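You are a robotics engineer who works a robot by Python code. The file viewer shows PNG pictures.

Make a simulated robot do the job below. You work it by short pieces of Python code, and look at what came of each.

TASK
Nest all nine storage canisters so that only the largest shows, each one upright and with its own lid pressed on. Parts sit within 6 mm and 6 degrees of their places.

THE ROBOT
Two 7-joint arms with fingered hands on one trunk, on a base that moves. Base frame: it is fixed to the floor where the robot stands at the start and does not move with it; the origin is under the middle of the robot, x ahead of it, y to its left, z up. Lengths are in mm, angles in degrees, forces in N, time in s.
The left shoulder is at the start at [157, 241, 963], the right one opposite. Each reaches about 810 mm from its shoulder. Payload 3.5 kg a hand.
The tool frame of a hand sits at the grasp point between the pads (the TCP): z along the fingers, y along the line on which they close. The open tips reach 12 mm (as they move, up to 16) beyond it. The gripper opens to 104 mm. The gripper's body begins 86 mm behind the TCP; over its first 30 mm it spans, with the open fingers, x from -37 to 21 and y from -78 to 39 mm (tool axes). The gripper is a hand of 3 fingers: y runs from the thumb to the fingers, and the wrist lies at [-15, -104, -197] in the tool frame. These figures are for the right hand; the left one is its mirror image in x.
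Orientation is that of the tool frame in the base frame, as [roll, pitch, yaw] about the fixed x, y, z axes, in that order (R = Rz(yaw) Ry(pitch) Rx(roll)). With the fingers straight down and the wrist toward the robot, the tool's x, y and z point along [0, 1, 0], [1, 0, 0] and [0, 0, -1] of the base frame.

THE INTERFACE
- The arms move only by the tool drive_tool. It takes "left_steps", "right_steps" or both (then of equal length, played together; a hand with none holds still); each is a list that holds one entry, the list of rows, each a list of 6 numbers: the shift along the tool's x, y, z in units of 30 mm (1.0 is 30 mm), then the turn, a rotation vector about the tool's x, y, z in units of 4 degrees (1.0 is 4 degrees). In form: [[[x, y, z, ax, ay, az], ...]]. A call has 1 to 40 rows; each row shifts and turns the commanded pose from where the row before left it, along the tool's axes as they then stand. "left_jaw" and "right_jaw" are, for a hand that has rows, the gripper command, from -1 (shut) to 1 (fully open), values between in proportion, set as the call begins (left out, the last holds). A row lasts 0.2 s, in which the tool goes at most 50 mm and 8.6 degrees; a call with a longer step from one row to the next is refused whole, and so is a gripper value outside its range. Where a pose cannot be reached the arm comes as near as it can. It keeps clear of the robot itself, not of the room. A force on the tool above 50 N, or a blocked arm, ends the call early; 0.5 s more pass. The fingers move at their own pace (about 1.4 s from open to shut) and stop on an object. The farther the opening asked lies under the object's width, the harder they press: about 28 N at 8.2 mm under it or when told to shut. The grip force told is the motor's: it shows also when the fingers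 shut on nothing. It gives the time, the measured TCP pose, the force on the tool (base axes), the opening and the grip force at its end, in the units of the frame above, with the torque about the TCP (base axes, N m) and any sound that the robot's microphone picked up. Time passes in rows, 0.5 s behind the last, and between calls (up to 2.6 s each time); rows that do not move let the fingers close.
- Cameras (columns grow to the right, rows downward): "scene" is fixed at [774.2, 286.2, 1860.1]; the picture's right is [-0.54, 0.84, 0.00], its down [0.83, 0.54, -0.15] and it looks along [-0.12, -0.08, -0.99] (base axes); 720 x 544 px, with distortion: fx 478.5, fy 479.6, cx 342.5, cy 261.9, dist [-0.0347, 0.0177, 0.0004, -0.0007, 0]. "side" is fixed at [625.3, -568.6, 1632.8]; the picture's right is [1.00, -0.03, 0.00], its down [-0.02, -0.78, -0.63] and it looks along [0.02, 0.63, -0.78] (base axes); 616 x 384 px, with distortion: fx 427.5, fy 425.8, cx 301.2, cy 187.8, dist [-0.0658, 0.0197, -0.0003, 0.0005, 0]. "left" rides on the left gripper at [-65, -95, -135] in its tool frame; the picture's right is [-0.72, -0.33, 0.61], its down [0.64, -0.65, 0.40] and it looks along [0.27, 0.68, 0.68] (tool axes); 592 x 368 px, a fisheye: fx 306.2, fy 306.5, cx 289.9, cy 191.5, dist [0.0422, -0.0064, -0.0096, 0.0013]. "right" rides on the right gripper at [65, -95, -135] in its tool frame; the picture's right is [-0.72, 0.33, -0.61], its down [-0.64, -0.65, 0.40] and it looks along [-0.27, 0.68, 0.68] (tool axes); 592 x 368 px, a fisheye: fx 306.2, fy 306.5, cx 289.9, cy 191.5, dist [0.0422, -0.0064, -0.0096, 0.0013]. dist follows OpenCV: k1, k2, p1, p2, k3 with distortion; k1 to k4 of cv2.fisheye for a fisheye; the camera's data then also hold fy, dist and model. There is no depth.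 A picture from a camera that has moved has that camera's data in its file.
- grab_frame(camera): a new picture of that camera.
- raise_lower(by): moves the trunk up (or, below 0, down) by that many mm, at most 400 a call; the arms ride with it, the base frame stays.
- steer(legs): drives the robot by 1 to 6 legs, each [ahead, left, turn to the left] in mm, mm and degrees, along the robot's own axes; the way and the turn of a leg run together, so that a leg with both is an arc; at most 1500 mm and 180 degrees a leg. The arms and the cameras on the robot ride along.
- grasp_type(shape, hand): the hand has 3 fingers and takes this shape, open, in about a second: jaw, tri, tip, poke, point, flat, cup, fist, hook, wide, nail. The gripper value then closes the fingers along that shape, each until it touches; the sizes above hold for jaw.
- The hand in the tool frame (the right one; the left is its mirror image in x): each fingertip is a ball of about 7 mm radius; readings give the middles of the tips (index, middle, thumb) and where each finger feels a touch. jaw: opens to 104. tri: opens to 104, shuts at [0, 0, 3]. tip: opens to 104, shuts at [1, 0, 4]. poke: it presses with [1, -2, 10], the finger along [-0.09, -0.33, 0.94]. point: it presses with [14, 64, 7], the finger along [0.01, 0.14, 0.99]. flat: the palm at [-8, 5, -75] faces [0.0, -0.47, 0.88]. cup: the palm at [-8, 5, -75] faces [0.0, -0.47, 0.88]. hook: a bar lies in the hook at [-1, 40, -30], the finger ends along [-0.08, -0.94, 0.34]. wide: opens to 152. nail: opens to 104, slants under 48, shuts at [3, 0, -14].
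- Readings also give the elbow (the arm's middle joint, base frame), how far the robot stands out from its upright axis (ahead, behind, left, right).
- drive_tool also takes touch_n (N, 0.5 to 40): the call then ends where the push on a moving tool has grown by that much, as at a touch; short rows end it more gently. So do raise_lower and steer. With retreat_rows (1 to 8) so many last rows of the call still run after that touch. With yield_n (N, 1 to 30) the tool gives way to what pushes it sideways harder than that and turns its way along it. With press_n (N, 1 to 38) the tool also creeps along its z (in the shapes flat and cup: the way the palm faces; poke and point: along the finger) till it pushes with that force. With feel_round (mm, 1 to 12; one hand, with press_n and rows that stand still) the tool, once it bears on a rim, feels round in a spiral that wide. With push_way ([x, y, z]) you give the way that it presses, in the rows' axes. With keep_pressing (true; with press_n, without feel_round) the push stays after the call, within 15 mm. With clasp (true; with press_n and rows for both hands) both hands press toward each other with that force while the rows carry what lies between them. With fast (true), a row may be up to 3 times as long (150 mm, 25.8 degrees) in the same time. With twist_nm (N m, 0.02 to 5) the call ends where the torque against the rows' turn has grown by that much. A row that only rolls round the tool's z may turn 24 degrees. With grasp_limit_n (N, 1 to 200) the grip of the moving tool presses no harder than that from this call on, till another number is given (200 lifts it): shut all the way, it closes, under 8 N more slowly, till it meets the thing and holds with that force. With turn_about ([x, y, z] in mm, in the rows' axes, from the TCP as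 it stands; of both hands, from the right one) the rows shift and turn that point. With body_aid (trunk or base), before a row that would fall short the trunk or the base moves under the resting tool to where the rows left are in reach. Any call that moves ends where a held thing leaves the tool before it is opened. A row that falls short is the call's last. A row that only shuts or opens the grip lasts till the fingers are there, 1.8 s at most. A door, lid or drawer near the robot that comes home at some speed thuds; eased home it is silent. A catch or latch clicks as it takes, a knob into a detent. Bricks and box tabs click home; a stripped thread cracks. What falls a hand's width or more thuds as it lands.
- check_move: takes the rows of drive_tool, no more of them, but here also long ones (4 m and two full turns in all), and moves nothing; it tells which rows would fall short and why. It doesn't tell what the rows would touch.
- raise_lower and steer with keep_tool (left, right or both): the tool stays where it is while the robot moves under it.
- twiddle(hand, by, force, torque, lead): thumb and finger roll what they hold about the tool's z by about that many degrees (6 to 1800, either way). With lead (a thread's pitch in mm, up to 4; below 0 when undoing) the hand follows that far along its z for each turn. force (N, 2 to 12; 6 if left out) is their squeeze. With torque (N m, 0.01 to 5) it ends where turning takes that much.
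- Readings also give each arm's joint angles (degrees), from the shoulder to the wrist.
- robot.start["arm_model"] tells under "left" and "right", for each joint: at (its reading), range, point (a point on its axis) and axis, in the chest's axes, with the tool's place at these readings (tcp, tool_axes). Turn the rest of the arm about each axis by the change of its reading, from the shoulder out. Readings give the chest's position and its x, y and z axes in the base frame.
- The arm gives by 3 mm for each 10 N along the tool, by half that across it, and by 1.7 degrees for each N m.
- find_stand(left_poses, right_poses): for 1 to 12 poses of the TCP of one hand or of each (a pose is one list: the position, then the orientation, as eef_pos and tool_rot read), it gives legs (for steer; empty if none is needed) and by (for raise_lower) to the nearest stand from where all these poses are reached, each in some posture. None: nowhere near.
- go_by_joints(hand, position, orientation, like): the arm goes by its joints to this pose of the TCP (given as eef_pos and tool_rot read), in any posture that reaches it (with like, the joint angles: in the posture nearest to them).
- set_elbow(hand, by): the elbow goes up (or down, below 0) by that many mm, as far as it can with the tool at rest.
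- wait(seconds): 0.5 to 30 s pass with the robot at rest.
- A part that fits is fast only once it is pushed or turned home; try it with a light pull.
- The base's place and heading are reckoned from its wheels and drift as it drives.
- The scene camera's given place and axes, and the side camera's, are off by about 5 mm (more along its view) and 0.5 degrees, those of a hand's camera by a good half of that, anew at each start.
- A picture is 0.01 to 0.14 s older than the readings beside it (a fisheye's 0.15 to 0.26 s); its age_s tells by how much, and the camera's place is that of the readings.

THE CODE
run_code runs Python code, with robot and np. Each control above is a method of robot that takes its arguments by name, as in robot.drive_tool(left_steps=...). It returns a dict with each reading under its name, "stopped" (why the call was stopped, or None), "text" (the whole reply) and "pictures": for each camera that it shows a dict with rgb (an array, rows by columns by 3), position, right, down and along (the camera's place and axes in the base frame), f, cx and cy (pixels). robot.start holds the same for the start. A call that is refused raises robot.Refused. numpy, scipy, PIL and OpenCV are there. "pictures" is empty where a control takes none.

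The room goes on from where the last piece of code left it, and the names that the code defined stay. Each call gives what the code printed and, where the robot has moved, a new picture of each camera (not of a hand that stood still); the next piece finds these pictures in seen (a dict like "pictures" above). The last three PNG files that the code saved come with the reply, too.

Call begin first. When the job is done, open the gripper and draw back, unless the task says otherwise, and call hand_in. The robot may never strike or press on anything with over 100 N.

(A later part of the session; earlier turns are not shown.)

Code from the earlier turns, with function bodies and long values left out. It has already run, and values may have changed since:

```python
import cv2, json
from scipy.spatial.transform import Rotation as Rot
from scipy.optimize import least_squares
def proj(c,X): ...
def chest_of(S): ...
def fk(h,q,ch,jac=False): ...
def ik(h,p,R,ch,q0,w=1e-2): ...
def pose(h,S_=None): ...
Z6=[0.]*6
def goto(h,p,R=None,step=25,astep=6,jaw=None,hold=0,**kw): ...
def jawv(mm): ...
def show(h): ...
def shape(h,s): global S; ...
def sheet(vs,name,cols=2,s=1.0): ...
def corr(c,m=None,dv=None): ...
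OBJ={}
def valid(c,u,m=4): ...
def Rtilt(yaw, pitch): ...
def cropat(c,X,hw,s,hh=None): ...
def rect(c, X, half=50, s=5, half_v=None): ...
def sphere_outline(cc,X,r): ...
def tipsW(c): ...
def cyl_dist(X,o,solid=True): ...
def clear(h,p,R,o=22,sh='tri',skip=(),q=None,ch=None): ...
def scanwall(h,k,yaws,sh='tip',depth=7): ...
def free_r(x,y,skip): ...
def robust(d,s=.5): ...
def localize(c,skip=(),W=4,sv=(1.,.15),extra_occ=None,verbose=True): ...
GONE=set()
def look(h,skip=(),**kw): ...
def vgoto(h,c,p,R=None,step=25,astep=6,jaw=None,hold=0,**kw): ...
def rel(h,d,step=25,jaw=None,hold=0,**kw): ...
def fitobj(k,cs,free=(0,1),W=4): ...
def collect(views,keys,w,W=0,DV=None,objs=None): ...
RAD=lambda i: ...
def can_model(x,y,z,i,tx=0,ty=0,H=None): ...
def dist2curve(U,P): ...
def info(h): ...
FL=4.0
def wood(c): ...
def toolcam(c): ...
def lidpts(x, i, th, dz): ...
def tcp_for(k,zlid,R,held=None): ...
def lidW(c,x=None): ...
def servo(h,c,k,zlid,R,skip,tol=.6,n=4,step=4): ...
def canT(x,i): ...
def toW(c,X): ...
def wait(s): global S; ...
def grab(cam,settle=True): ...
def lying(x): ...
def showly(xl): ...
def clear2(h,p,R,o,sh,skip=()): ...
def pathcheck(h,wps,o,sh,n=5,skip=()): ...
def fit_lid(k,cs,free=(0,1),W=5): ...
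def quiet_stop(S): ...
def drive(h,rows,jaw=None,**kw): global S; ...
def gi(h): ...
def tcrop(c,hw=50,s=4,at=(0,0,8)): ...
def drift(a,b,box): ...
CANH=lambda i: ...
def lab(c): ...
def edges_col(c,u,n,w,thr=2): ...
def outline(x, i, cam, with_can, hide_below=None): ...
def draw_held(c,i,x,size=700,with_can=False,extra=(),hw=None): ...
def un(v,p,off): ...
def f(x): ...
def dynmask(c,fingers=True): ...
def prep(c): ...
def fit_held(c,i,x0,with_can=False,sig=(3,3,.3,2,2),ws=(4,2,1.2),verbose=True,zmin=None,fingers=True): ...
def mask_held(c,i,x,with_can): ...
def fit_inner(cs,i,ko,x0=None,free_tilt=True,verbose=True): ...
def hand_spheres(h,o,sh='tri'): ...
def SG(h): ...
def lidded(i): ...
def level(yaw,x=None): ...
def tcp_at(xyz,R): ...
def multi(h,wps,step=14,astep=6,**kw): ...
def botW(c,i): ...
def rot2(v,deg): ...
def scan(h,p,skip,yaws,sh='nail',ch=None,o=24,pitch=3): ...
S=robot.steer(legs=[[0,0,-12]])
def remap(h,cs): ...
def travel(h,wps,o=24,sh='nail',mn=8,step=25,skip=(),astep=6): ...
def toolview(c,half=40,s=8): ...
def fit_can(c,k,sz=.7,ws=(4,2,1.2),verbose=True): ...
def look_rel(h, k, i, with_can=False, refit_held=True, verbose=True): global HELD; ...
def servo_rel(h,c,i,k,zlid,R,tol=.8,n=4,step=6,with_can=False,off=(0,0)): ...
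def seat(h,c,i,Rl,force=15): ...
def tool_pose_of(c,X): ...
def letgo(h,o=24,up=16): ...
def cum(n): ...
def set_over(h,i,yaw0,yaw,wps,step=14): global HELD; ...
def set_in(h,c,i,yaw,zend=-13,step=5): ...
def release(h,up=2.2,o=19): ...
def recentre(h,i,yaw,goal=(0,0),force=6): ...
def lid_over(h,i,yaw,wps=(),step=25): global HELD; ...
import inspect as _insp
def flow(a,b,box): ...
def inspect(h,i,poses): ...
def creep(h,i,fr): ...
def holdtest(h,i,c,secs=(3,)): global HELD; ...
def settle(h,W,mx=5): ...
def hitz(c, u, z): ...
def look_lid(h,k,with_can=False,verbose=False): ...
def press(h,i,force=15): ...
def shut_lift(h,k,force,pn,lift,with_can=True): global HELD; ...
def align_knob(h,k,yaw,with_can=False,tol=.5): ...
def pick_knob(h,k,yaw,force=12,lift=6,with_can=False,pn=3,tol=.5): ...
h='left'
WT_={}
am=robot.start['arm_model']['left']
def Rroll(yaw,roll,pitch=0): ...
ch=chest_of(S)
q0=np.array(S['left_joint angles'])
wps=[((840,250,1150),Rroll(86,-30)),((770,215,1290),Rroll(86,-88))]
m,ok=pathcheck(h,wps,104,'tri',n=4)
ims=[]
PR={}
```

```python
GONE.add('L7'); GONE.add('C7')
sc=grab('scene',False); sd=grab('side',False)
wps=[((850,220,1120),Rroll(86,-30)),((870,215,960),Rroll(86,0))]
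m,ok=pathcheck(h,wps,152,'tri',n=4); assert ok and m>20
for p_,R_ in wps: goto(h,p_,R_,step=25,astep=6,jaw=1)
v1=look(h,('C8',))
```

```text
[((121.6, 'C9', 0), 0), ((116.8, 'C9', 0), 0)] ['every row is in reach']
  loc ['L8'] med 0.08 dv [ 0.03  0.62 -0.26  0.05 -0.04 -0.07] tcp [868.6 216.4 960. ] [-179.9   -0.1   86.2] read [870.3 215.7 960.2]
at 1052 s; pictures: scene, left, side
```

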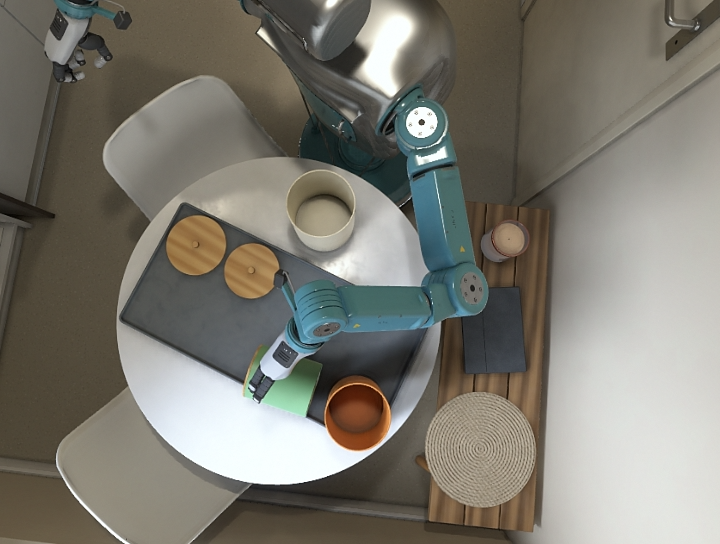

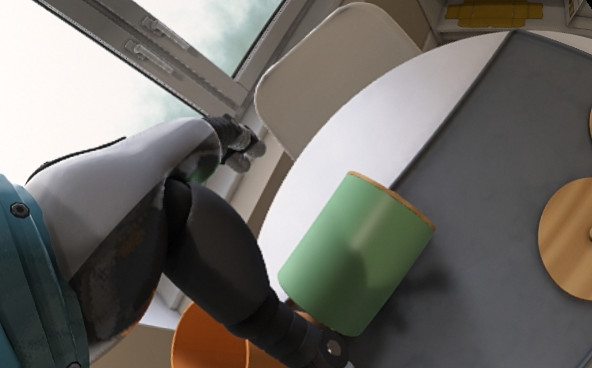

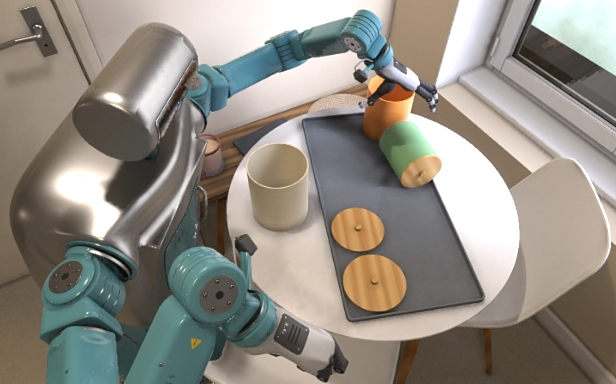

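```python
def cylframe(x):
    az,el=np.radians(x[3:5]); a=np.array([np.cos(az)*np.cos(el),np.sin(az)*np.cos(el),np.sin(el)]); e1=np.array([-np.sin(az),np.cos(az),0]); return np.array([e1,np.cross(a,e1),a]).T
def cylpts(x,r,th,s): return x[:3]+np.stack([r*np.cos(th),r*np.sin(th),s],1)@cylframe(x).T
def cyl_outline(x,r,H,C):
    d=cylframe(x).T@(C-x[:3]); a=np.arctan2(d[1],d[0]); b=np.arccos(min(1,r/np.hypot(*d[:2]))); ss=np.arange(-H/2+4,H/2-3,3.)
    th=[np.full(len(ss),a+b),np.full(len(ss),a-b)]; s=[ss,ss]; kind=[np.ones(2*len(ss))]
    for sg in (1,-1):
        t=a+np.pi+np.linspace(-1,1,40)*(np.pi-b)*.95 if sg*d[2]>H/2 else a+np.linspace(-1,1,30)*b*.93
        th.append(t); s.append(np.full(len(t),sg*H/2)); kind.append(np.zeros(len(t)))
    return np.concatenate(th),np.concatenate(s),np.concatenate(kind)
def fit_cyl(cs,i,x0,sig=(20,20,1,20,1),ws=(8,5,3,1.5),draw='a.png'):
    r=RAD(i); H=FL+CANH(i); x=np.array(x0,float); x0=x.copy()
    for w in ws:
        ob=[]
        for c in cs:
            prep(c); cc=c.get('cc') or corr(c); th,s,kind=cyl_outline(x,r,H,cc['position']); u=proj(cc,cylpts(x,r,th,s)); t=proj(cc,cylpts(x,r,th+1e-3*(kind==0),s+.1*kind))-u; t/=np.linalg.norm(t,axis=1)[:,None]; n=np.stack([t[:,1],-t[:,0]],1)
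            ok=valid(c,u); e,g=edges_col(c,u[ok],n[ok],w); ob.append((cc,th[ok][g],s[ok][g],e[g],n[ok][g]))
        sol=least_squares(lambda y:np.concatenate([robust(((proj(cc,cylpts(y,r,th,s))-e)*n).sum(1)) for cc,th,s,e,n in ob]+[(y-x0)/np.array(sig)]),x); x=sol.x
    print('  cyl',x.round(2),'n',[len(o[1]) for o in ob],'med',np.median(np.abs(sol.fun)).round(2))
    if draw:
        ims=[]
        for c in cs:
            cc=c.get('cc') or corr(c); th,s,kind=cyl_outline(x,r,H,cc['position']); U=proj(cc,cylpts(x,r,th,s)); u=(U.max(0)+U.min(0))/2; hw=(U.max(0)-U.min(0)).max()*.65; k=300/hw
            M=np.array([[k,0,300-u[0]*k],[0,k,300-u[1]*k]]); im=cv2.warpAffine(c['rgb'],M,(600,600),flags=cv2.INTER_CUBIC)
            for q in U: cv2.circle(im,tuple(np.round((M@[q[0],q[1],1])*4).astype(int).tolist()),5,(255,0,255),-1,cv2.LINE_AA,2)
            ims.append(im)
        sheet(ims,draw,len(ims))
    return x
for v in (sc,sd): localize(v,('C8',),W=6,sv=(1,.1)); print(v['dv'].round(2))
a=hitz(sc['cc'],np.array([251,372.]),795.4); b=hitz(sc['cc'],np.array([315,390.]),795.4); print(a,b)
x0=np.r_[(a+b)/2,795.4,np.degrees(np.arctan2(*(a-b)[::-1])),0]
xs=fit_cyl([sc],7,x0,ws=(4,3,1.5),draw=None)
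xl=fit_cyl([v1],7,xs,draw=None)
xc=fit_cyl([sc,sd,v1],7,xl,sig=(20,20,5,20,5),ws=(3,1.5))
OBJ['C8']=fitobj('C8',[sc,sd],W=4)
```

```text
[ 0.12 -0.07  0.25 -0.02 -0.06  0.01]
[-0.12 -0.05  0.84 -0.04  0.05 -0.02]
[960.63534399 163.00124991] [915.62817681 300.99195467]
  cyl [935.84 229.77 795.28 -74.7   -0.54] n [149] med 0.24
  cyl [935.32 230.47 794.7  -74.    -0.51] n [139] med 0.2
  cyl [935.85 230.06 793.93 -74.33  -0.08] n [151, 160, 140] med 0.19
  fit C8 [900.7  396.76 889.36  62.7   65.15] was [900.37 396.06 889.36] n 204 med 0.21
at 1052 s; pictures: a.png
```

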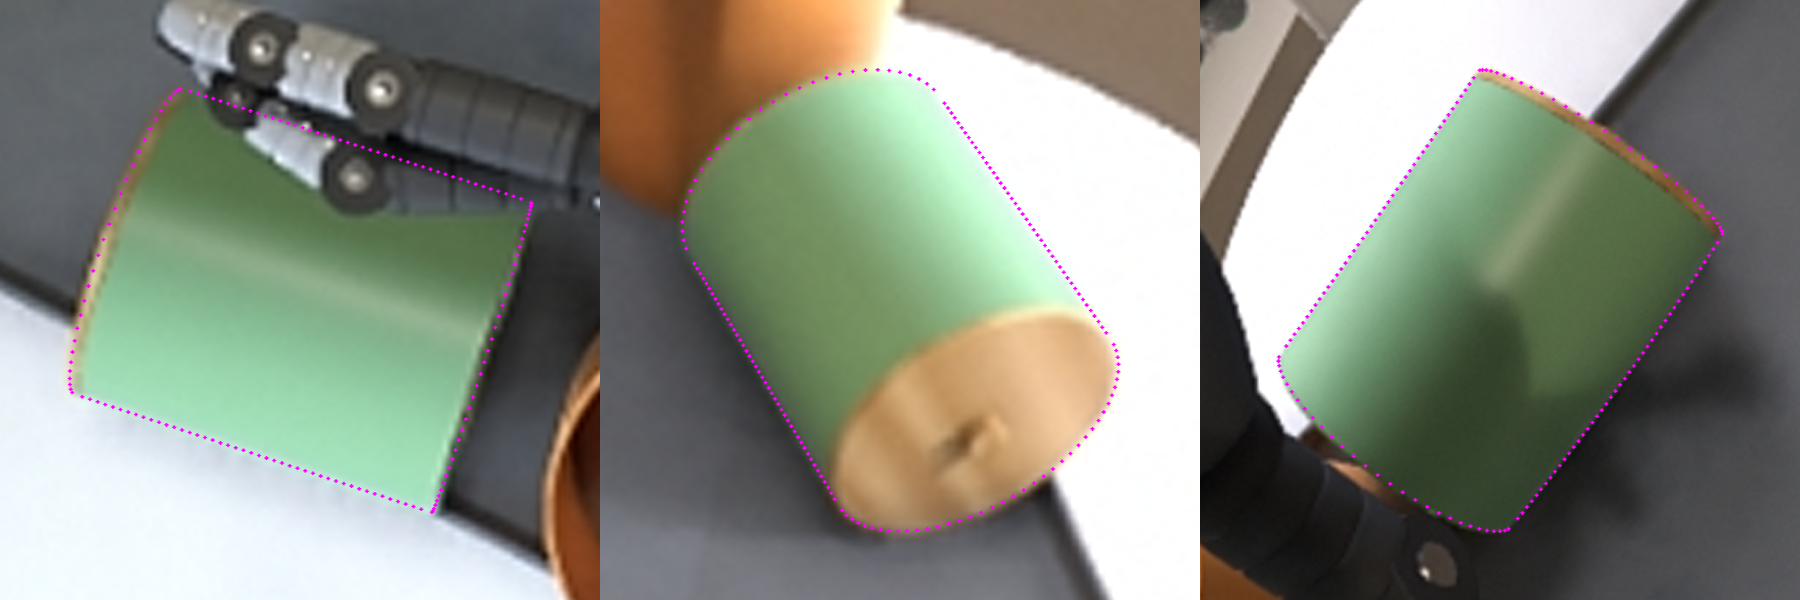

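```python
XC=np.array([935.6,230.3,794.6,-74.3,0]); yaw=XC[3]+180; A=cylframe(XC)[:,2]
Rg=Rroll(yaw,8); G=XC[:3]+A*6      # grip point on the axis, 75.5 mm from the bottom
print(Rg.round(2),G)
def uppath(P,R0,zc,clr=8,L=75.5,r=RAD(7),n=9):
    out=[]
    for a in np.linspace(0,90,n+1):
        R=R0@Rot.from_euler('y',-a,degrees=True).as_matrix(); t=np.radians(a)
        out.append((np.array([P[0],P[1],736.6+clr+L*np.sin(t)+r*np.cos(t)])-R[:,2]*zc,R))
    return out
pre=G-Rg[:,2]*75
W=[(pre,Rg),(G-Rg[:,2]*4,Rg),(G-Rg[:,2]*4+[0,0,14],Rg)]+uppath((835,185),Rg,4)[::3]
print(pathcheck(h,W,140,'tri',n=2))
ch=chest_of(S); q=np.array(S['left_joint angles'])
for p_,R_ in W: q,e=ik(h,p_,R_,ch,q); print(p_.round(0),q.round(0),round(e,1),fk(h,q,ch)[2][3].round(0))
goto(h,pre,Rg,step=15,astep=5); v2=look(h); x2=fit_cyl([v2],7,XC,ws=(4,2,1.5))
```

```text
[[-0.27  0.96 -0.04]
 [ 0.95  0.27  0.13]
 [ 0.14  0.   -0.99]] [937.22360268 224.52384952 794.6       ]
[((91.5, 'C9', 0), 0), ((90.0, 'C9', 0), 0), ((90.5, 'C9', 0), 0), ((65.4, 'C9', 0), 0), ((86.3, 'C9', 0), 0), ((48.5, 'C8', 0), 0), ((35.8, 'C8', 0), 0)] ['every row is in reach']
(35.8, True)
[940. 214. 869.] [ 94.  46. -59.  88.  42. -97.  53.] 0.0 [648. 354. 978.]
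[937. 224. 799.] [ 86.  49. -61.  90.  39. -89.  57.] 0.0 [634. 366. 949.]
[937. 224. 813.] [ 88.  49. -61.  90.  40. -90.  56.] 0.0 [635. 366. 955.]
[835. 184. 807.] [  83.   54.  -61.  117.   41. -104.   73.] 0.0 [616. 389. 945.]
[835. 186. 837.] [ 75.  74. -53. 124.  54. -70.  84.] 0.0 [539. 461. 976.]
[834. 188. 842.] [ 66.  90. -61. 123.  47. -22. 105.] 0.0 [ 477.  491. 1011.]
[834. 189. 821.] [ 51.  85. -67. 111.  83.  24.  76.] 0.0 [485. 486. 981.]
  loc [] med None dv [0. 0. 0. 0. 0. 0.] tcp [939.5 214.8 867.7] [-180.    -8.   105.6] read [940.5 214.9 867.8]
  cyl [938.29 229.8  793.37 -74.56   0.61] n [102] med 0.07
at 1054 s; pictures: scene, left, side, a.png
```

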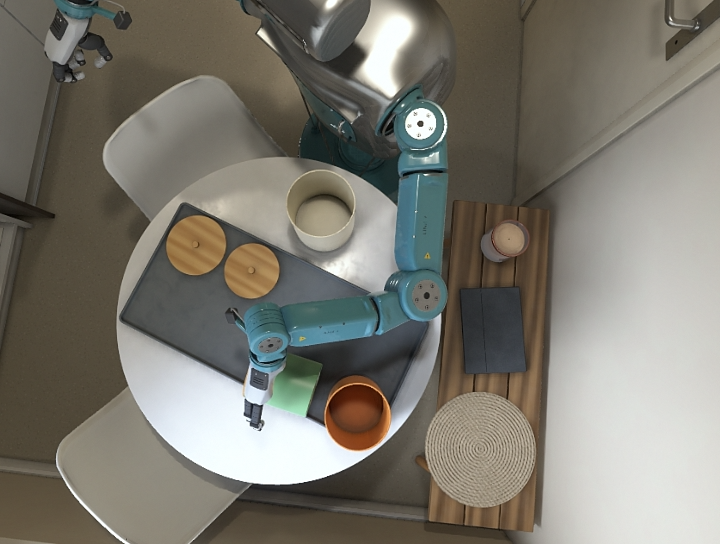

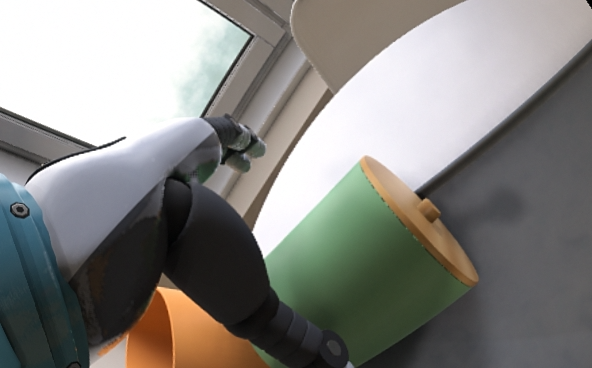

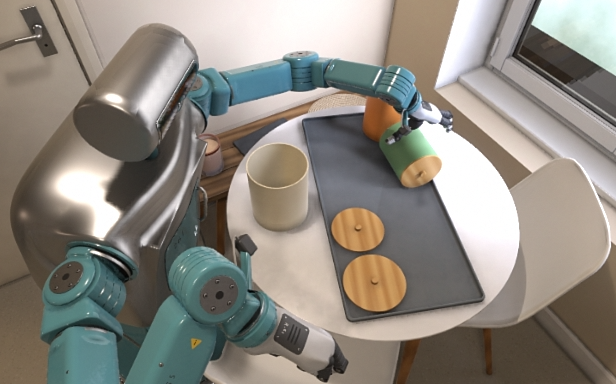

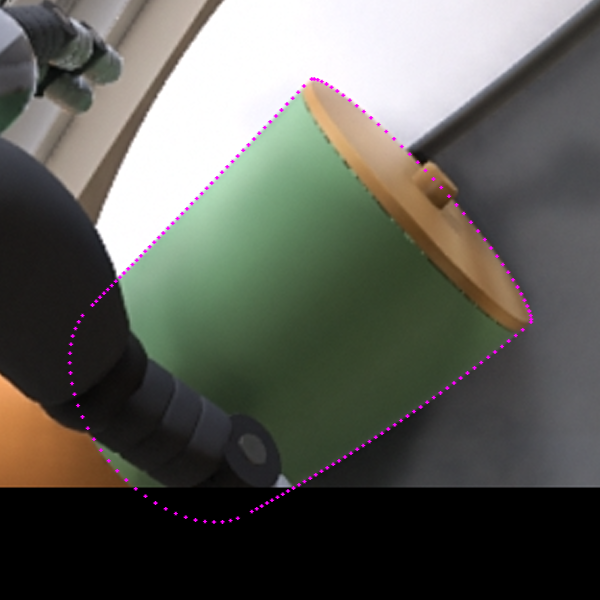

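```python
XC=x2.copy(); XC[4]=0; A=cylframe(XC)[:,2]; G=XC[:3]+A*6
vgoto(h,v2,G-Rg[:,2]*25,Rg,step=6,touch_n=2); gi(h)
if not S['stopped']:
    v3=look(h); x3=fit_cyl([v3],7,XC,ws=(3,1.5)); XC=x3.copy(); XC[4]=0; A=cylframe(XC)[:,2]; G=XC[:3]+A*6
    vgoto(h,v3,G+Rg[:,2]*3,Rg,step=1.5,touch_n=1.5); gi(h)
v3=look(h); x3=fit_cyl([v3],7,XC,ws=(3,1.5)); print('centre in tool',(v3['vis'][1].T@(x3[:3]-v3['vis'][0])).round(1))
```

```text
t 1056.5 z 820.2 open 151.6 grip 0.0 tips [[-6.0, 81.9, -14.2], [10.7, 83.3, -13.2], [-0.4, -83.4, -14.6]] touch None F [-0.2, -0.5, 0.3]
  loc [] med None dv [0. 0. 0. 0. 0. 0.] tcp [942.2 219.6 819.2] [179.9  -8.  105.6] read [942.2 220.  819.9]
  cyl [939.26 229.73 793.   -74.69   0.74] n [86] med 0.07
   !! stopped in row 19 (left hand): the force on the tool changed by as much as was asked []
   t 1061.4 z 793.3 open 151.6 grip 0.1 tips [[-6.0, 81.9, -14.2], [10.7, 83.3, -13.2], [-0.1, -84.4, -15.8]] touch [None, None, [1.3, -46.6, -35.4]] F [-0.4, 0.1, 0.7]
  loc [] med None dv [0. 0. 0. 0. 0. 0.] tcp [939.6 224.  792.9] [-179.9   -8.   106.1] read [939.4 223.5 793.3]
  cyl [938.94 229.91 791.95 -74.67   0.74] n [71] med 0.06
centre in tool [5.7 1.  1.7]
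at 1062 s; pictures: scene, left, side, a.png
```

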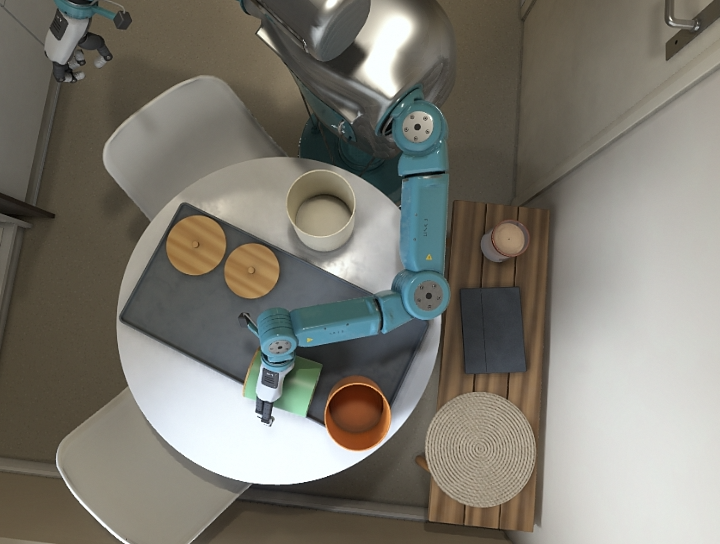

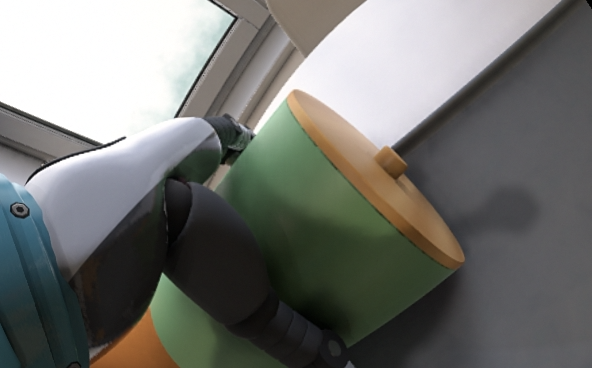

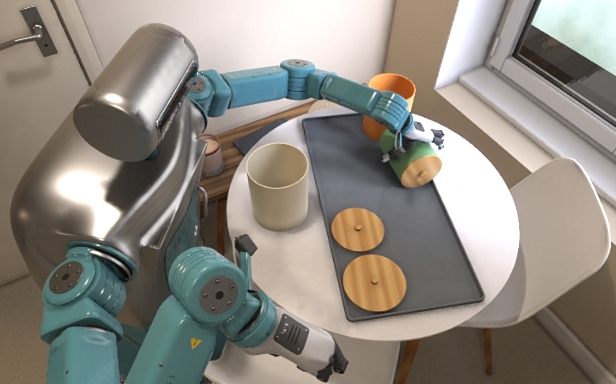

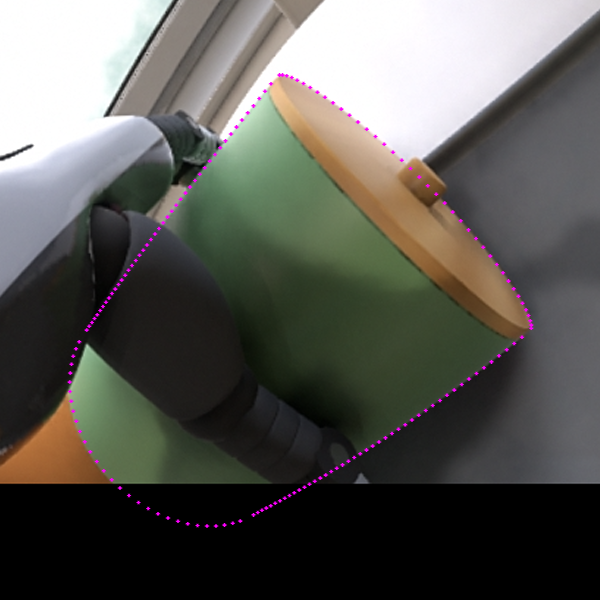

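```python
drive(h,[[0,0,-.05,0,0,0]])
drive(h,[Z6]*6,jaw=-1,grasp_limit_n=25); gi(h)
drive(h,[Z6]*4); gi(h); print(S['left_ft_torque'])
v3=look(h); x3=fit_cyl([v3],7,XC,ws=(3,1.5)); print('centre in tool',(v3['vis'][1].T@(x3[:3]-v3['vis'][0])).round(1))
```

```text
t 1065.0 z 798.3 open 109.6 grip 25.2 tips [[-5.2, 60.9, 2.0], [11.0, 57.2, 3.9], [-1.6, -68.7, -2.6]] touch [[-6.5, 48.8, -23.8], [11.5, 53.4, 4.4], [-2.5, -54.9, -27.1]] F [0.8, 0.82, 2.21]
   t 1066.0 z 799.6 open 110.9 grip 25.2 tips [[-5.5, 59.6, 1.5], [11.0, 57.2, 3.9], [-0.6, -70.0, -3.4]] touch [[-8.3, 47.1, -23.7], [11.0, 51.8, 4.1], [-2.1, -56.0, -27.6]] F [1.73, 2.33, 6.93]
[-0.2, -0.15, 0.1]
  loc [] med None dv [0. 0. 0. 0. 0. 0.] tcp [940.9 224.5 797.9] [179.5  -7.5 106.6] read [940.4 225.5 799.6]
  cyl [937.45 228.97 792.88 -72.64   0.6 ] n [35] med 0.13
centre in tool [ 4.6 -2.1  5.6]
at 1067 s; pictures: scene, left, side, a.png
```

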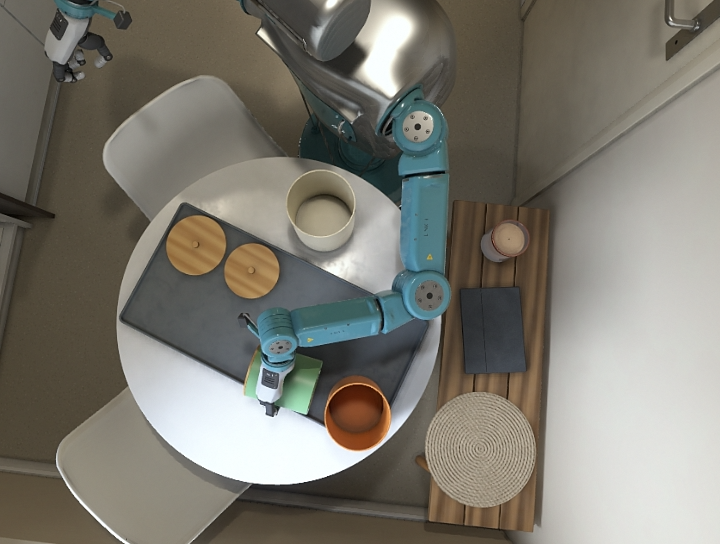

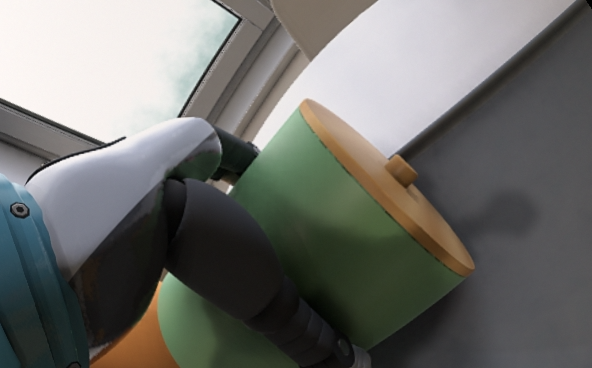

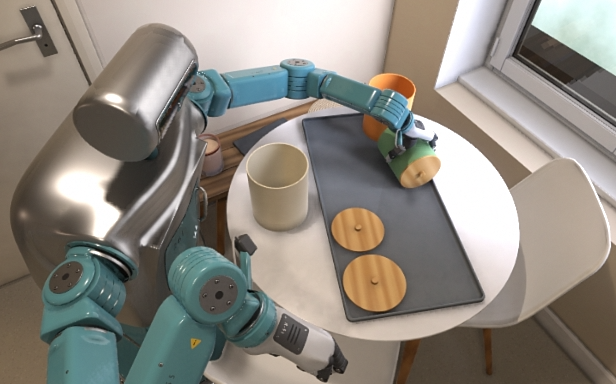

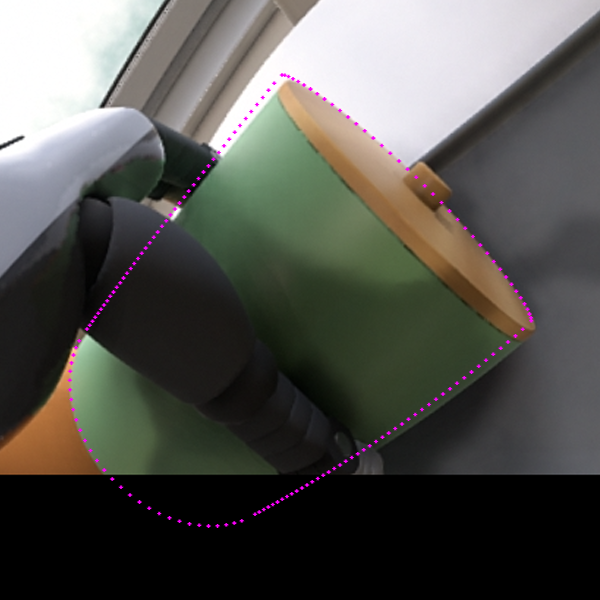

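```python
def cen(h,x0,i=7,ws=(6,3,1.5),sig=(20,20,5,20,5)):
    v=look(h,verbose=False); x=fit_cyl([v],i,x0,sig=sig,ws=ws); p,R=v['vis']; print('  centre in tool',(R.T@(x[:3]-p)).round(1),'axis in tool',(R.T@cylframe(x)[:,2]).round(3)); return v,x
for k in range(3):
    rel(h,(0,0,5),step=1.2); gi(h); print(S['left_ft_torque'])
    if S['stopped']: break
XC=x3.copy(); XC[0]-=3; XC[2]=S['left_eef_pos'][2]-10
v3,x3=cen(h,XC)
```

```text
t 1067.6 z 798.7 open 110.4 grip 25.0 tips [[-7.1, 59.0, 2.4], [9.4, 56.4, 6.3], [-0.6, -70.0, -3.4]] touch [[-8.3, 47.3, -23.9], [10.8, 51.4, 5.6], [-1.9, -56.1, -26.0]] F [2.5, 2.2, 0.6]
[-0.07, -0.2, 0.06]
   t 1068.9 z 801.3 open 108.8 grip 25.3 tips [[-7.2, 55.7, 4.3], [10.0, 54.6, 5.9], [-2.5, -71.2, -4.2]] touch [[-8.0, 45.2, -21.9], [9.9, 50.1, 6.2], [-3.0, -55.7, -30.3]] F [0.0, 0.5, -7.4]
[-0.06, -0.06, -0.05]
   t 1070.2 z 812.2 open 108.9 grip 25.3 tips [[-6.9, 55.5, 2.5], [10.0, 54.6, 5.9], [-0.7, -70.7, -4.0]] touch [[-7.9, 45.1, -21.7], [10.1, 49.9, 5.8], [-2.7, -53.9, -29.8]] F [1.0, 0.8, -6.0]
[-0.07, -0.09, 0.0]
  cyl [932.8  226.87 803.86 -73.44   0.86] n [67] med 0.08
  centre in tool [ 3.6 -6.5  7.7] axis in tool [-0.987  0.009 -0.158]
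at 1071 s; pictures: scene, left, side, a.png
```

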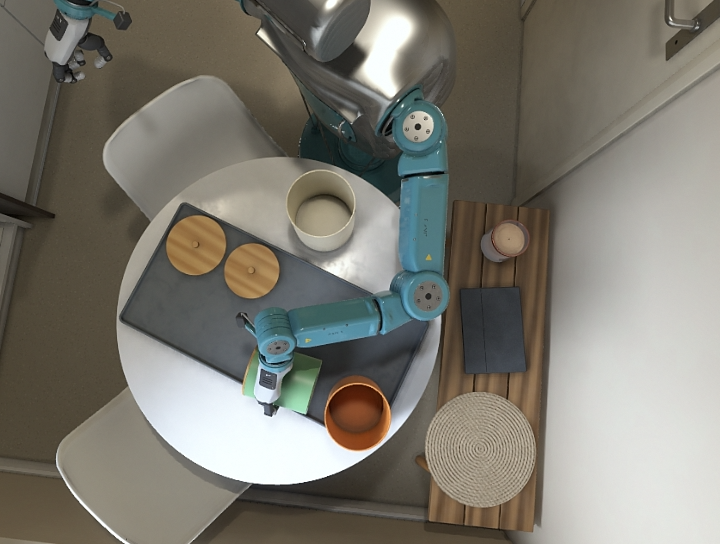

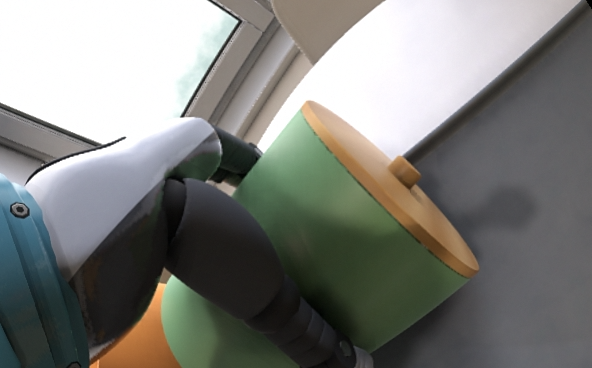

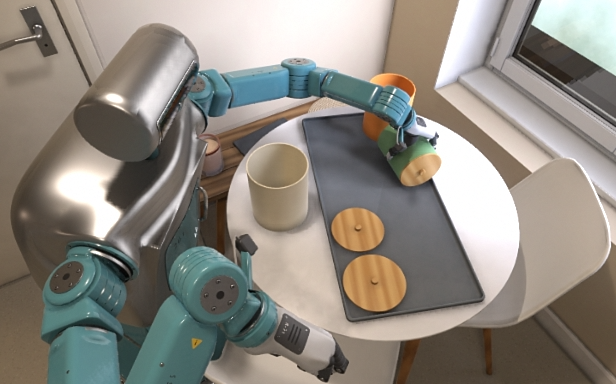

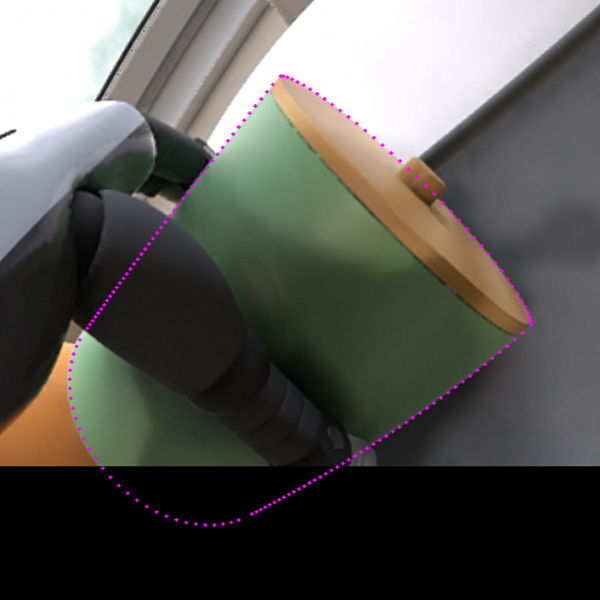

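```python
def obj_in_tool(v,x): p,R=v['vis']; return R.T@(x[:3]-p),R.T@cylframe(x)[:,2]
def pred(h,ct,at):
    p,R=pose(h); a=R@at; return np.r_[p+R@ct,np.degrees(np.arctan2(a[1],a[0])),np.degrees(np.arcsin(a[2]))]
def pose_for(P,el,ct,at,R0,clr=8,i=7,az=-74):
    a0=R0@at; t=np.radians(el); a1=np.array([np.cos(np.radians(az))*np.cos(t),np.sin(np.radians(az))*np.cos(t),np.sin(t)])
    ax=np.cross(a0,a1); R=Rot.from_rotvec(ax/max(1e-9,np.linalg.norm(ax))*np.arccos(np.clip(a0@a1,-1,1))).as_matrix()@R0
    z=735+clr+(FL+CANH(i))/2*np.sin(t)+RAD(i)*np.cos(t)
    return np.array([P[0],P[1],z])-R@ct,R
ct,at=obj_in_tool(v3,x3); R0=pose(h)[1]; P=(835,185)
W=[pose_for(P,0,ct,at,R0,9)]
multi(h,W,step=5,astep=2); gi(h); assert not S['stopped']
W=[pose_for(P,e,ct,at,R0,7) for e in (10,20,30)]
multi(h,W,step=5,astep=2); gi(h); print(S['left_ft_torque']); assert not S['stopped']
v3,x3=cen(h,pred(h,ct,at))
```

```text
t 1075.6 z 808.0 open 108.9 grip 25.0 tips [[-6.9, 55.5, 2.5], [10.0, 54.6, 5.9], [-0.7, -70.7, -4.0]] touch [[-8.5, 44.3, -21.0], [9.6, 50.6, 6.2], [-2.6, -55.3, -29.8]] F [-1.2, -0.1, -6.4]
   t 1079.2 z 836.2 open 109.1 grip 25.1 tips [[-6.9, 55.5, 2.5], [10.0, 54.6, 5.9], [-0.7, -70.7, -4.0]] touch [[-7.7, 44.9, -21.2], [9.7, 50.0, 6.2], [-1.4, -65.7, -4.4]] F [0.7, 0.2, -5.7]
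[-0.02, -0.09, 0.01]
  cyl [833.44 186.02 826.24 -74.84  29.15] n [66] med 0.08
  centre in tool [ 4.3 -6.2  8. ] axis in tool [-0.989  0.001 -0.147]
at 1080 s; pictures: scene, left, side, a.png
```

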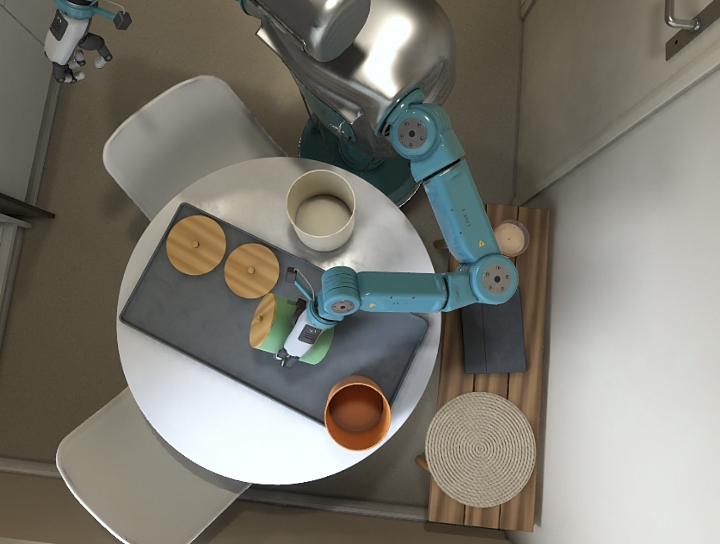

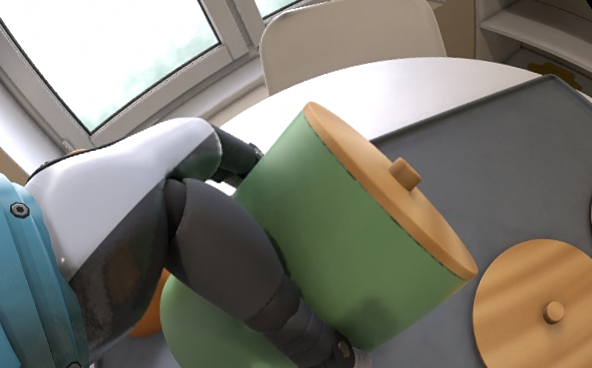

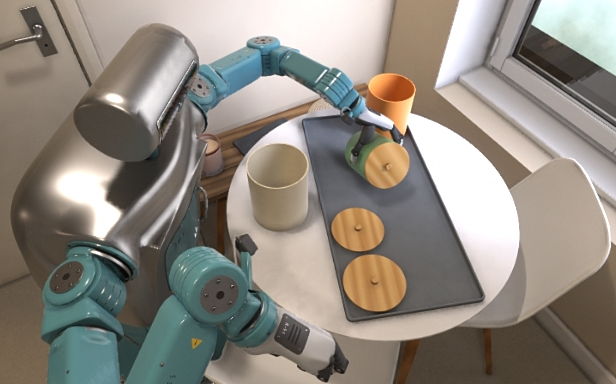

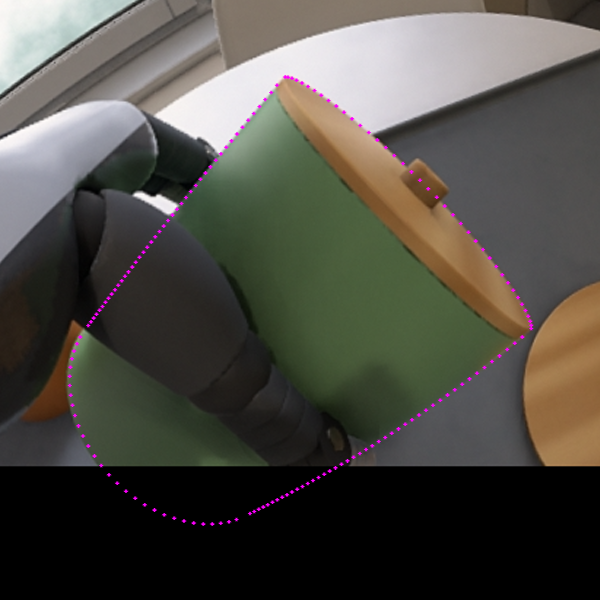

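```python
ct,at=obj_in_tool(v3,x3); R0=pose(h)[1]
W=[pose_for(P,e,ct,at,R0,7) for e in (40,50,60,70,80,90)]
m,ok=pathcheck(h,W,110,'tri',n=1); assert ok and m>15
multi(h,W,step=5,astep=2); gi(h); print(S['left_ft_torque']); assert not S['stopped']
x0=pred(h,ct,at); print(x0.round(1))
if x0[4]>88: x0[3:]=(-74,88)
v3,x3=cen(h,x0)
```

```text
[((72.0, 'C8', 0), 0), ((56.7, 'C8', 0), 0), ((43.3, 'C8', 0), 0), ((35.2, 'C8', 0), 0), ((30.5, 'C8', 0), 0), ((28.0, 'C8', 0), 0)] ['every row is in reach']
   t 1087.9 z 817.4 open 109.5 grip 25.2 tips [[-5.5, 55.6, 4.1], [10.1, 54.7, 5.4], [0.9, -70.9, -3.7]] touch [[-7.2, 45.0, -20.8], [11.3, 49.4, 4.8], [1.2, -66.4, -4.0]] F [-1.2, 0.9, -3.5]
[-0.04, -0.05, 0.04]
[834.8 187.1 812.  132.   89.5]
  cyl [835.07 185.53 811.2  -83.65  88.71] n [68] med 0.08
  centre in tool [ 5.7 -6.8  7.3] axis in tool [-0.993  0.003 -0.117]
at 1088 s; pictures: scene, left, side, a.png
```

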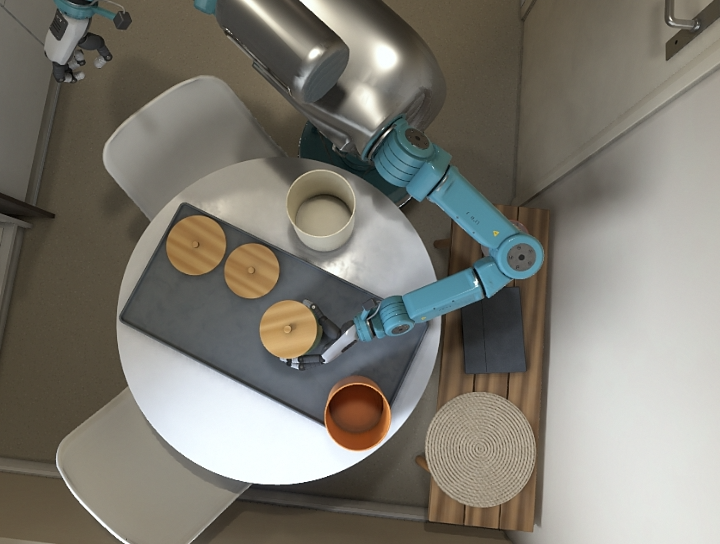

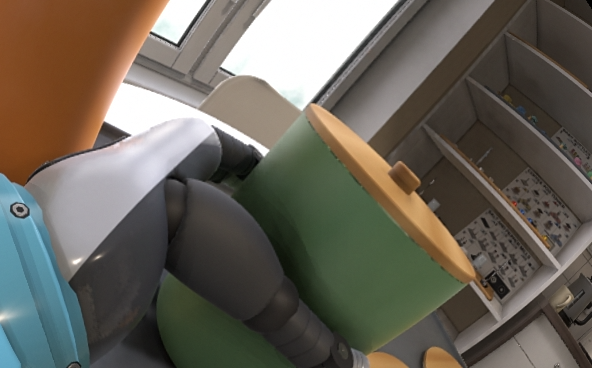

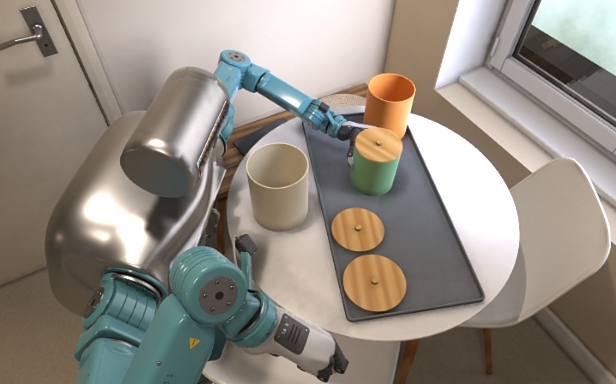

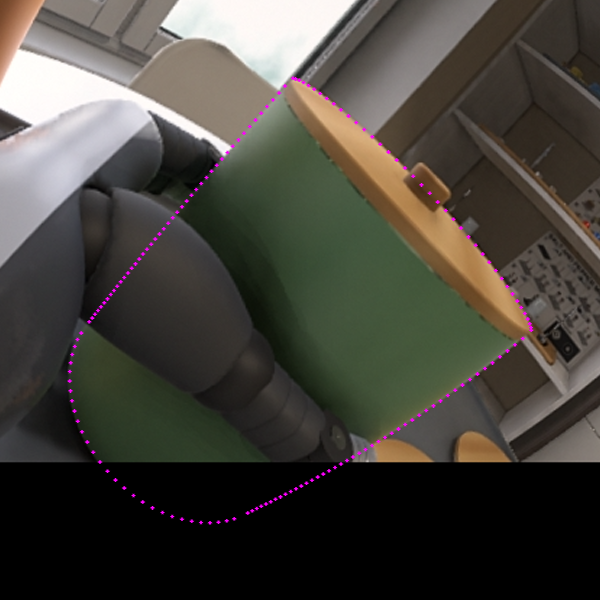

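```python
print(S['chest position'],S['chest axes'],S['stands out'],S['trunk travel left (down, up)'],S['left_mean force'] if 'left_mean force' in S else None)
rel(h,(0,0,-10),step=1,touch_n=4); gi(h)
settle(h,6.7,mx=4.4)
drive(h,[Z6]*5,jaw=1); gi(h); print(S['text'])
```

```text
[355.2, -36.7, 954.2] [[0.8943, -0.184, -0.4078], [0.2015, 0.9795, -0.0002], [0.3994, -0.082, 0.9131]] [637.0, 240.0, 605.0, 559.0] [-50.0, 704.0] [-0.18, 0.35, -4.64]
   !! stopped in row 6 (left hand): the force on the tool changed by as much as was asked []
   t 1090.1 z 815.5 open 109.5 grip 25.0 tips [[-5.5, 55.6, 4.1], [10.1, 54.7, 5.4], [-0.5, -70.8, -3.5]] touch [[-7.0, 45.0, -20.8], [11.3, 49.4, 5.6], [0.2, -66.1, -3.9]] F [1.0, -0.4, -3.8]
  down 1.5 F [-0.6, 1.9, -1.0] z 814.3
   t 1093.6 z 814.1 open 151.7 grip 0.0 tips [[-5.9, 82.5, -14.8], [10.8, 82.8, -12.9], [-1.4, -83.6, -16.2]] touch [None, None, [1.0, -51.6, -30.1]] F [-1.41, 0.45, -0.14]
t: 1093.6
left_eef_pos: [839.1, 195.2, 814.1]
left_tool_rot: [176.8, 82.1, 102.2]
left_contact_force: [-0.5, 0.3, -1.3]
left_mean force: [-1.41, 0.45, -0.14]
left_ft_torque: [-0.03, -0.04, -0.01]
left_opening: 151.7
left_gripper_force: 0.0
left_shape: wide
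left_fingertips: [[-5.9, 82.5, -14.8], [10.8, 82.8, -12.9], [-1.4, -83.6, -16.2]]
left_touch: [-, -, [1.0, -51.6, -30.1]]
left_joint angles: [150.5, 103.8, -145.9, 121.1, 52.7, 7.0, 104.0]
left_elbow: [447.7, 495.7, 898.3]
right_eef_pos: [631.9, -384.4, 1022.1]
right_tool_rot: [-179.9, 0.0, 68.1]
right_contact_force: [1.0, -0.3, 0.6]
right_mean force: [0.12, -0.14, -0.01]
right_ft_torque: [0.0, 0.0, 0.01]
right_opening: 23.7
right_gripper_force: 0.0
right_shape: nail
right_fingertips: [[2.1, 18.7, -13.8], [-7.7, -3.9, -47.1], [3.2, -19.5, -14.7]]
right_joint angles: [157.1, 61.6, -80.0, 117.4, 96.8, -107.6, 64.5]
right_elbow: [390.3, -548.2, 1066.9]
left joints allow a turn about the tool's z of: [350.0, -10.0]
trunk travel left (down, up): [-50.0, 704.0]
robot x, y, heading: [210.1, -8.0, -11.6]
stands out: [652.0, 240.0, 605.0, 560.0]
chest position: [353.3, -36.3, 954.5]
chest axes: [[0.8951, -0.1841, -0.406], [0.2014, 0.9795, -0.0001], [0.3977, -0.0817, 0.9139]]
at 1094 s; pictures: scene, left, side
```

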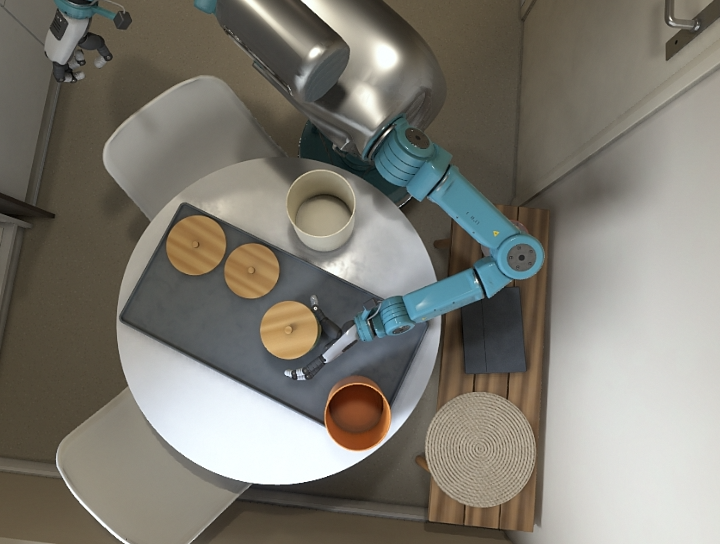

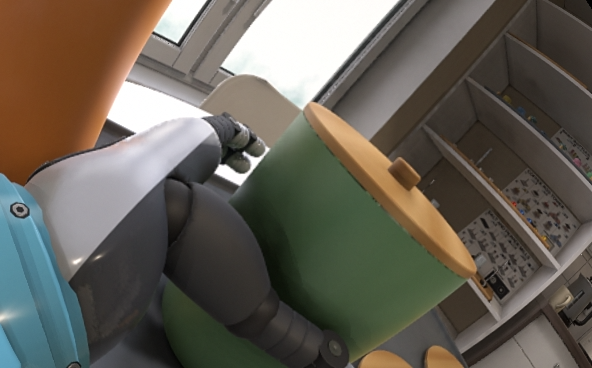

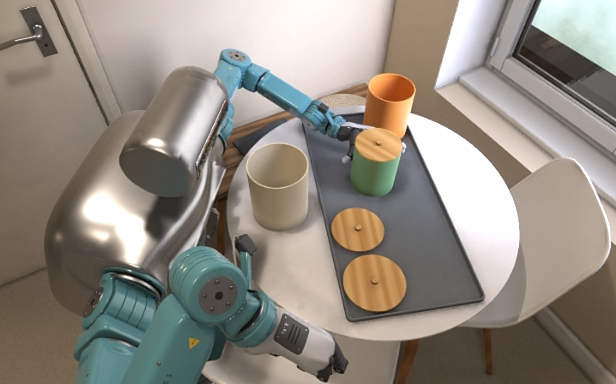

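```python
drive(h,[[0,-.03,-.1,0,0,0]]*3); gi(h)
S=robot.raise_lower(by=72,touch_n=4); print(S['stopped'],S['chest position'],S['left_eef_pos'],S['left_joint angles'],S['left_touch'] if 'left_touch' in S else None)
p0,R0=pose(h)
OBJ['C7'][:2]=(835,185); GONE.discard('C7')
wps=[(p0+[0,0,80],R0),((835,215,1010),Rroll(100,-45)),((835,215,1010),Rroll(88,0))]
print(pathcheck(h,wps,150,'tri',n=4,skip=('C7',)))
```

```text
t 1094.7 z 813.6 open 151.7 grip 0.0 tips [[-5.9, 82.5, -14.8], [10.8, 82.8, -12.9], [-0.3, -83.8, -16.6]] touch None F [0.4, -0.4, 0.0]
None [319.8, -31.0, 1030.0] [834.1, 203.2, 887.3] [97.9, 92.2, -105.5, 115.1, 76.5, 16.7, 87.0] None
[((30.6, 'C8', 0), 0), ((96.1, 'C8', 0), 0), ((132.3, 'C9', 5), 79)] ['left hand would fall short: row 4, 5 (row 4: joint 2, 7 at its end (1 is at the shoulder); short by 1.0 mm and 12.0 degrees; another posture of the arm reaches the last pose; with body_aid the robot looks for a place from which the rows are in reach)']
(30.6, False)
at 1100 s; pictures: scene, right, left, side
```

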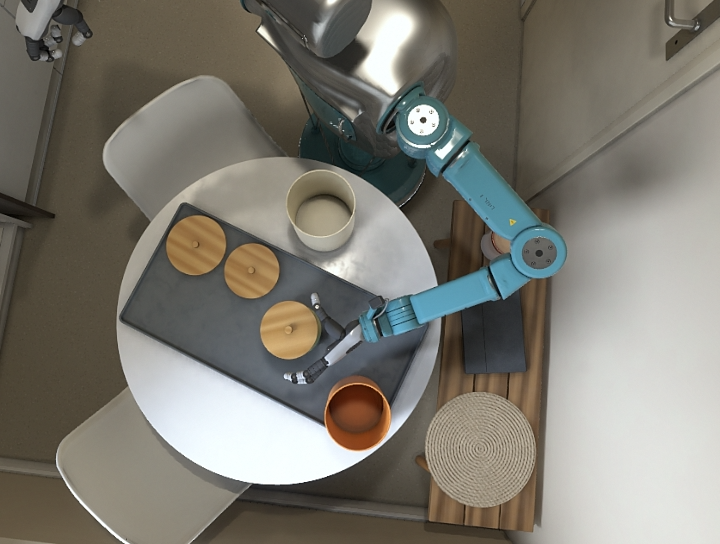

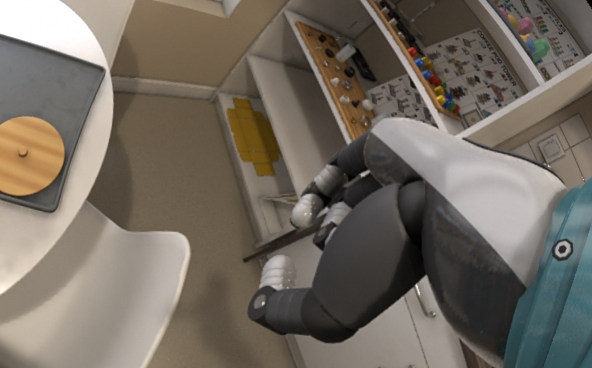

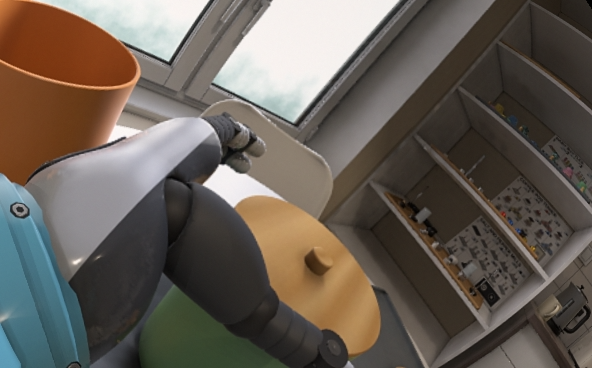

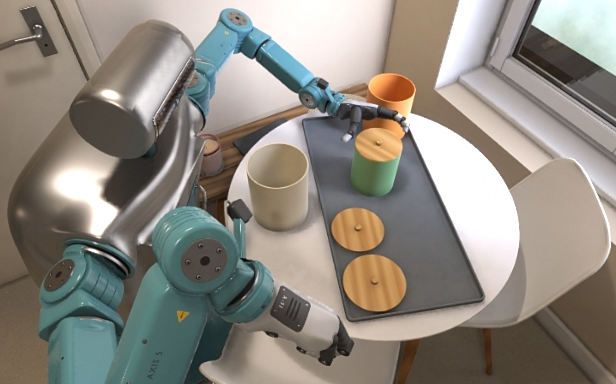

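```python
p0,R0=pose(h); ch=chest_of(S)
cands={'a':[(p0+[0,0,80],R0),((835,215,1100),R0),((835,215,1100),Rroll(90,-45)),((835,215,1040),Rroll(88,0))],
'b':[(p0+[0,0,80],R0),((835,215,1020),Rroll(75,-80)),((835,215,1020),Rroll(70,-40)),((835,215,1020),Rroll(80,0))],
'c':[(p0+[0,0,80],R0),((820,215,1080),Rroll(80,-80)),((835,215,1080),Rroll(75,-40)),((835,215,1020),Rroll(80,0))]}
for k,w in cands.items():
    print(k,pathcheck(h,w,150,'tri',n=5,skip=('C7',)))
```

```text
[((29.0, 'C8', 0), 0), ((95.3, 'C8', 0), 0), ((132.3, 'C9', 0), 0), ((132.3, 'C9', 10), 82)] ['left hand would fall short: row 6, 7 (row 6: joint 2, 7 at its end (1 is at the shoulder); short by 18.0 mm and 16.0 degrees; another posture of the arm reaches the last pose; with body_aid the robot looks for a place from which the rows are in reach)']
a (29.0, False)
[((29.0, 'C8', 0), 0), ((77.9, 'C8', 0), 0), ((116.0, 'C8', 0), 0), ((132.3, 'C9', 0), 52)] ['left hand would fall short: row 7 (row 7: joint 2, 7 at its end (1 is at the shoulder); short by 2.0 mm and 15.0 degrees; another posture of the arm reaches the last pose; with body_aid the robot looks for a place from which the rows are in reach)']
b (29.0, False)
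[((29.0, 'C8', 0), 0), ((90.2, 'C8', 0), 0), ((132.3, 'C9', 0), 0), ((132.3, 'C9', 0), 52)] ['left hand would fall short: row 7 (row 7: joint 2, 7 at its end (1 is at the shoulder); short by 24.0 mm and 17.0 degrees; another posture of the arm reaches the last pose; with body_aid the robot looks for a place from which the rows are in reach)']
c (29.0, False)
at 1100 s; pictures: scene, side
```

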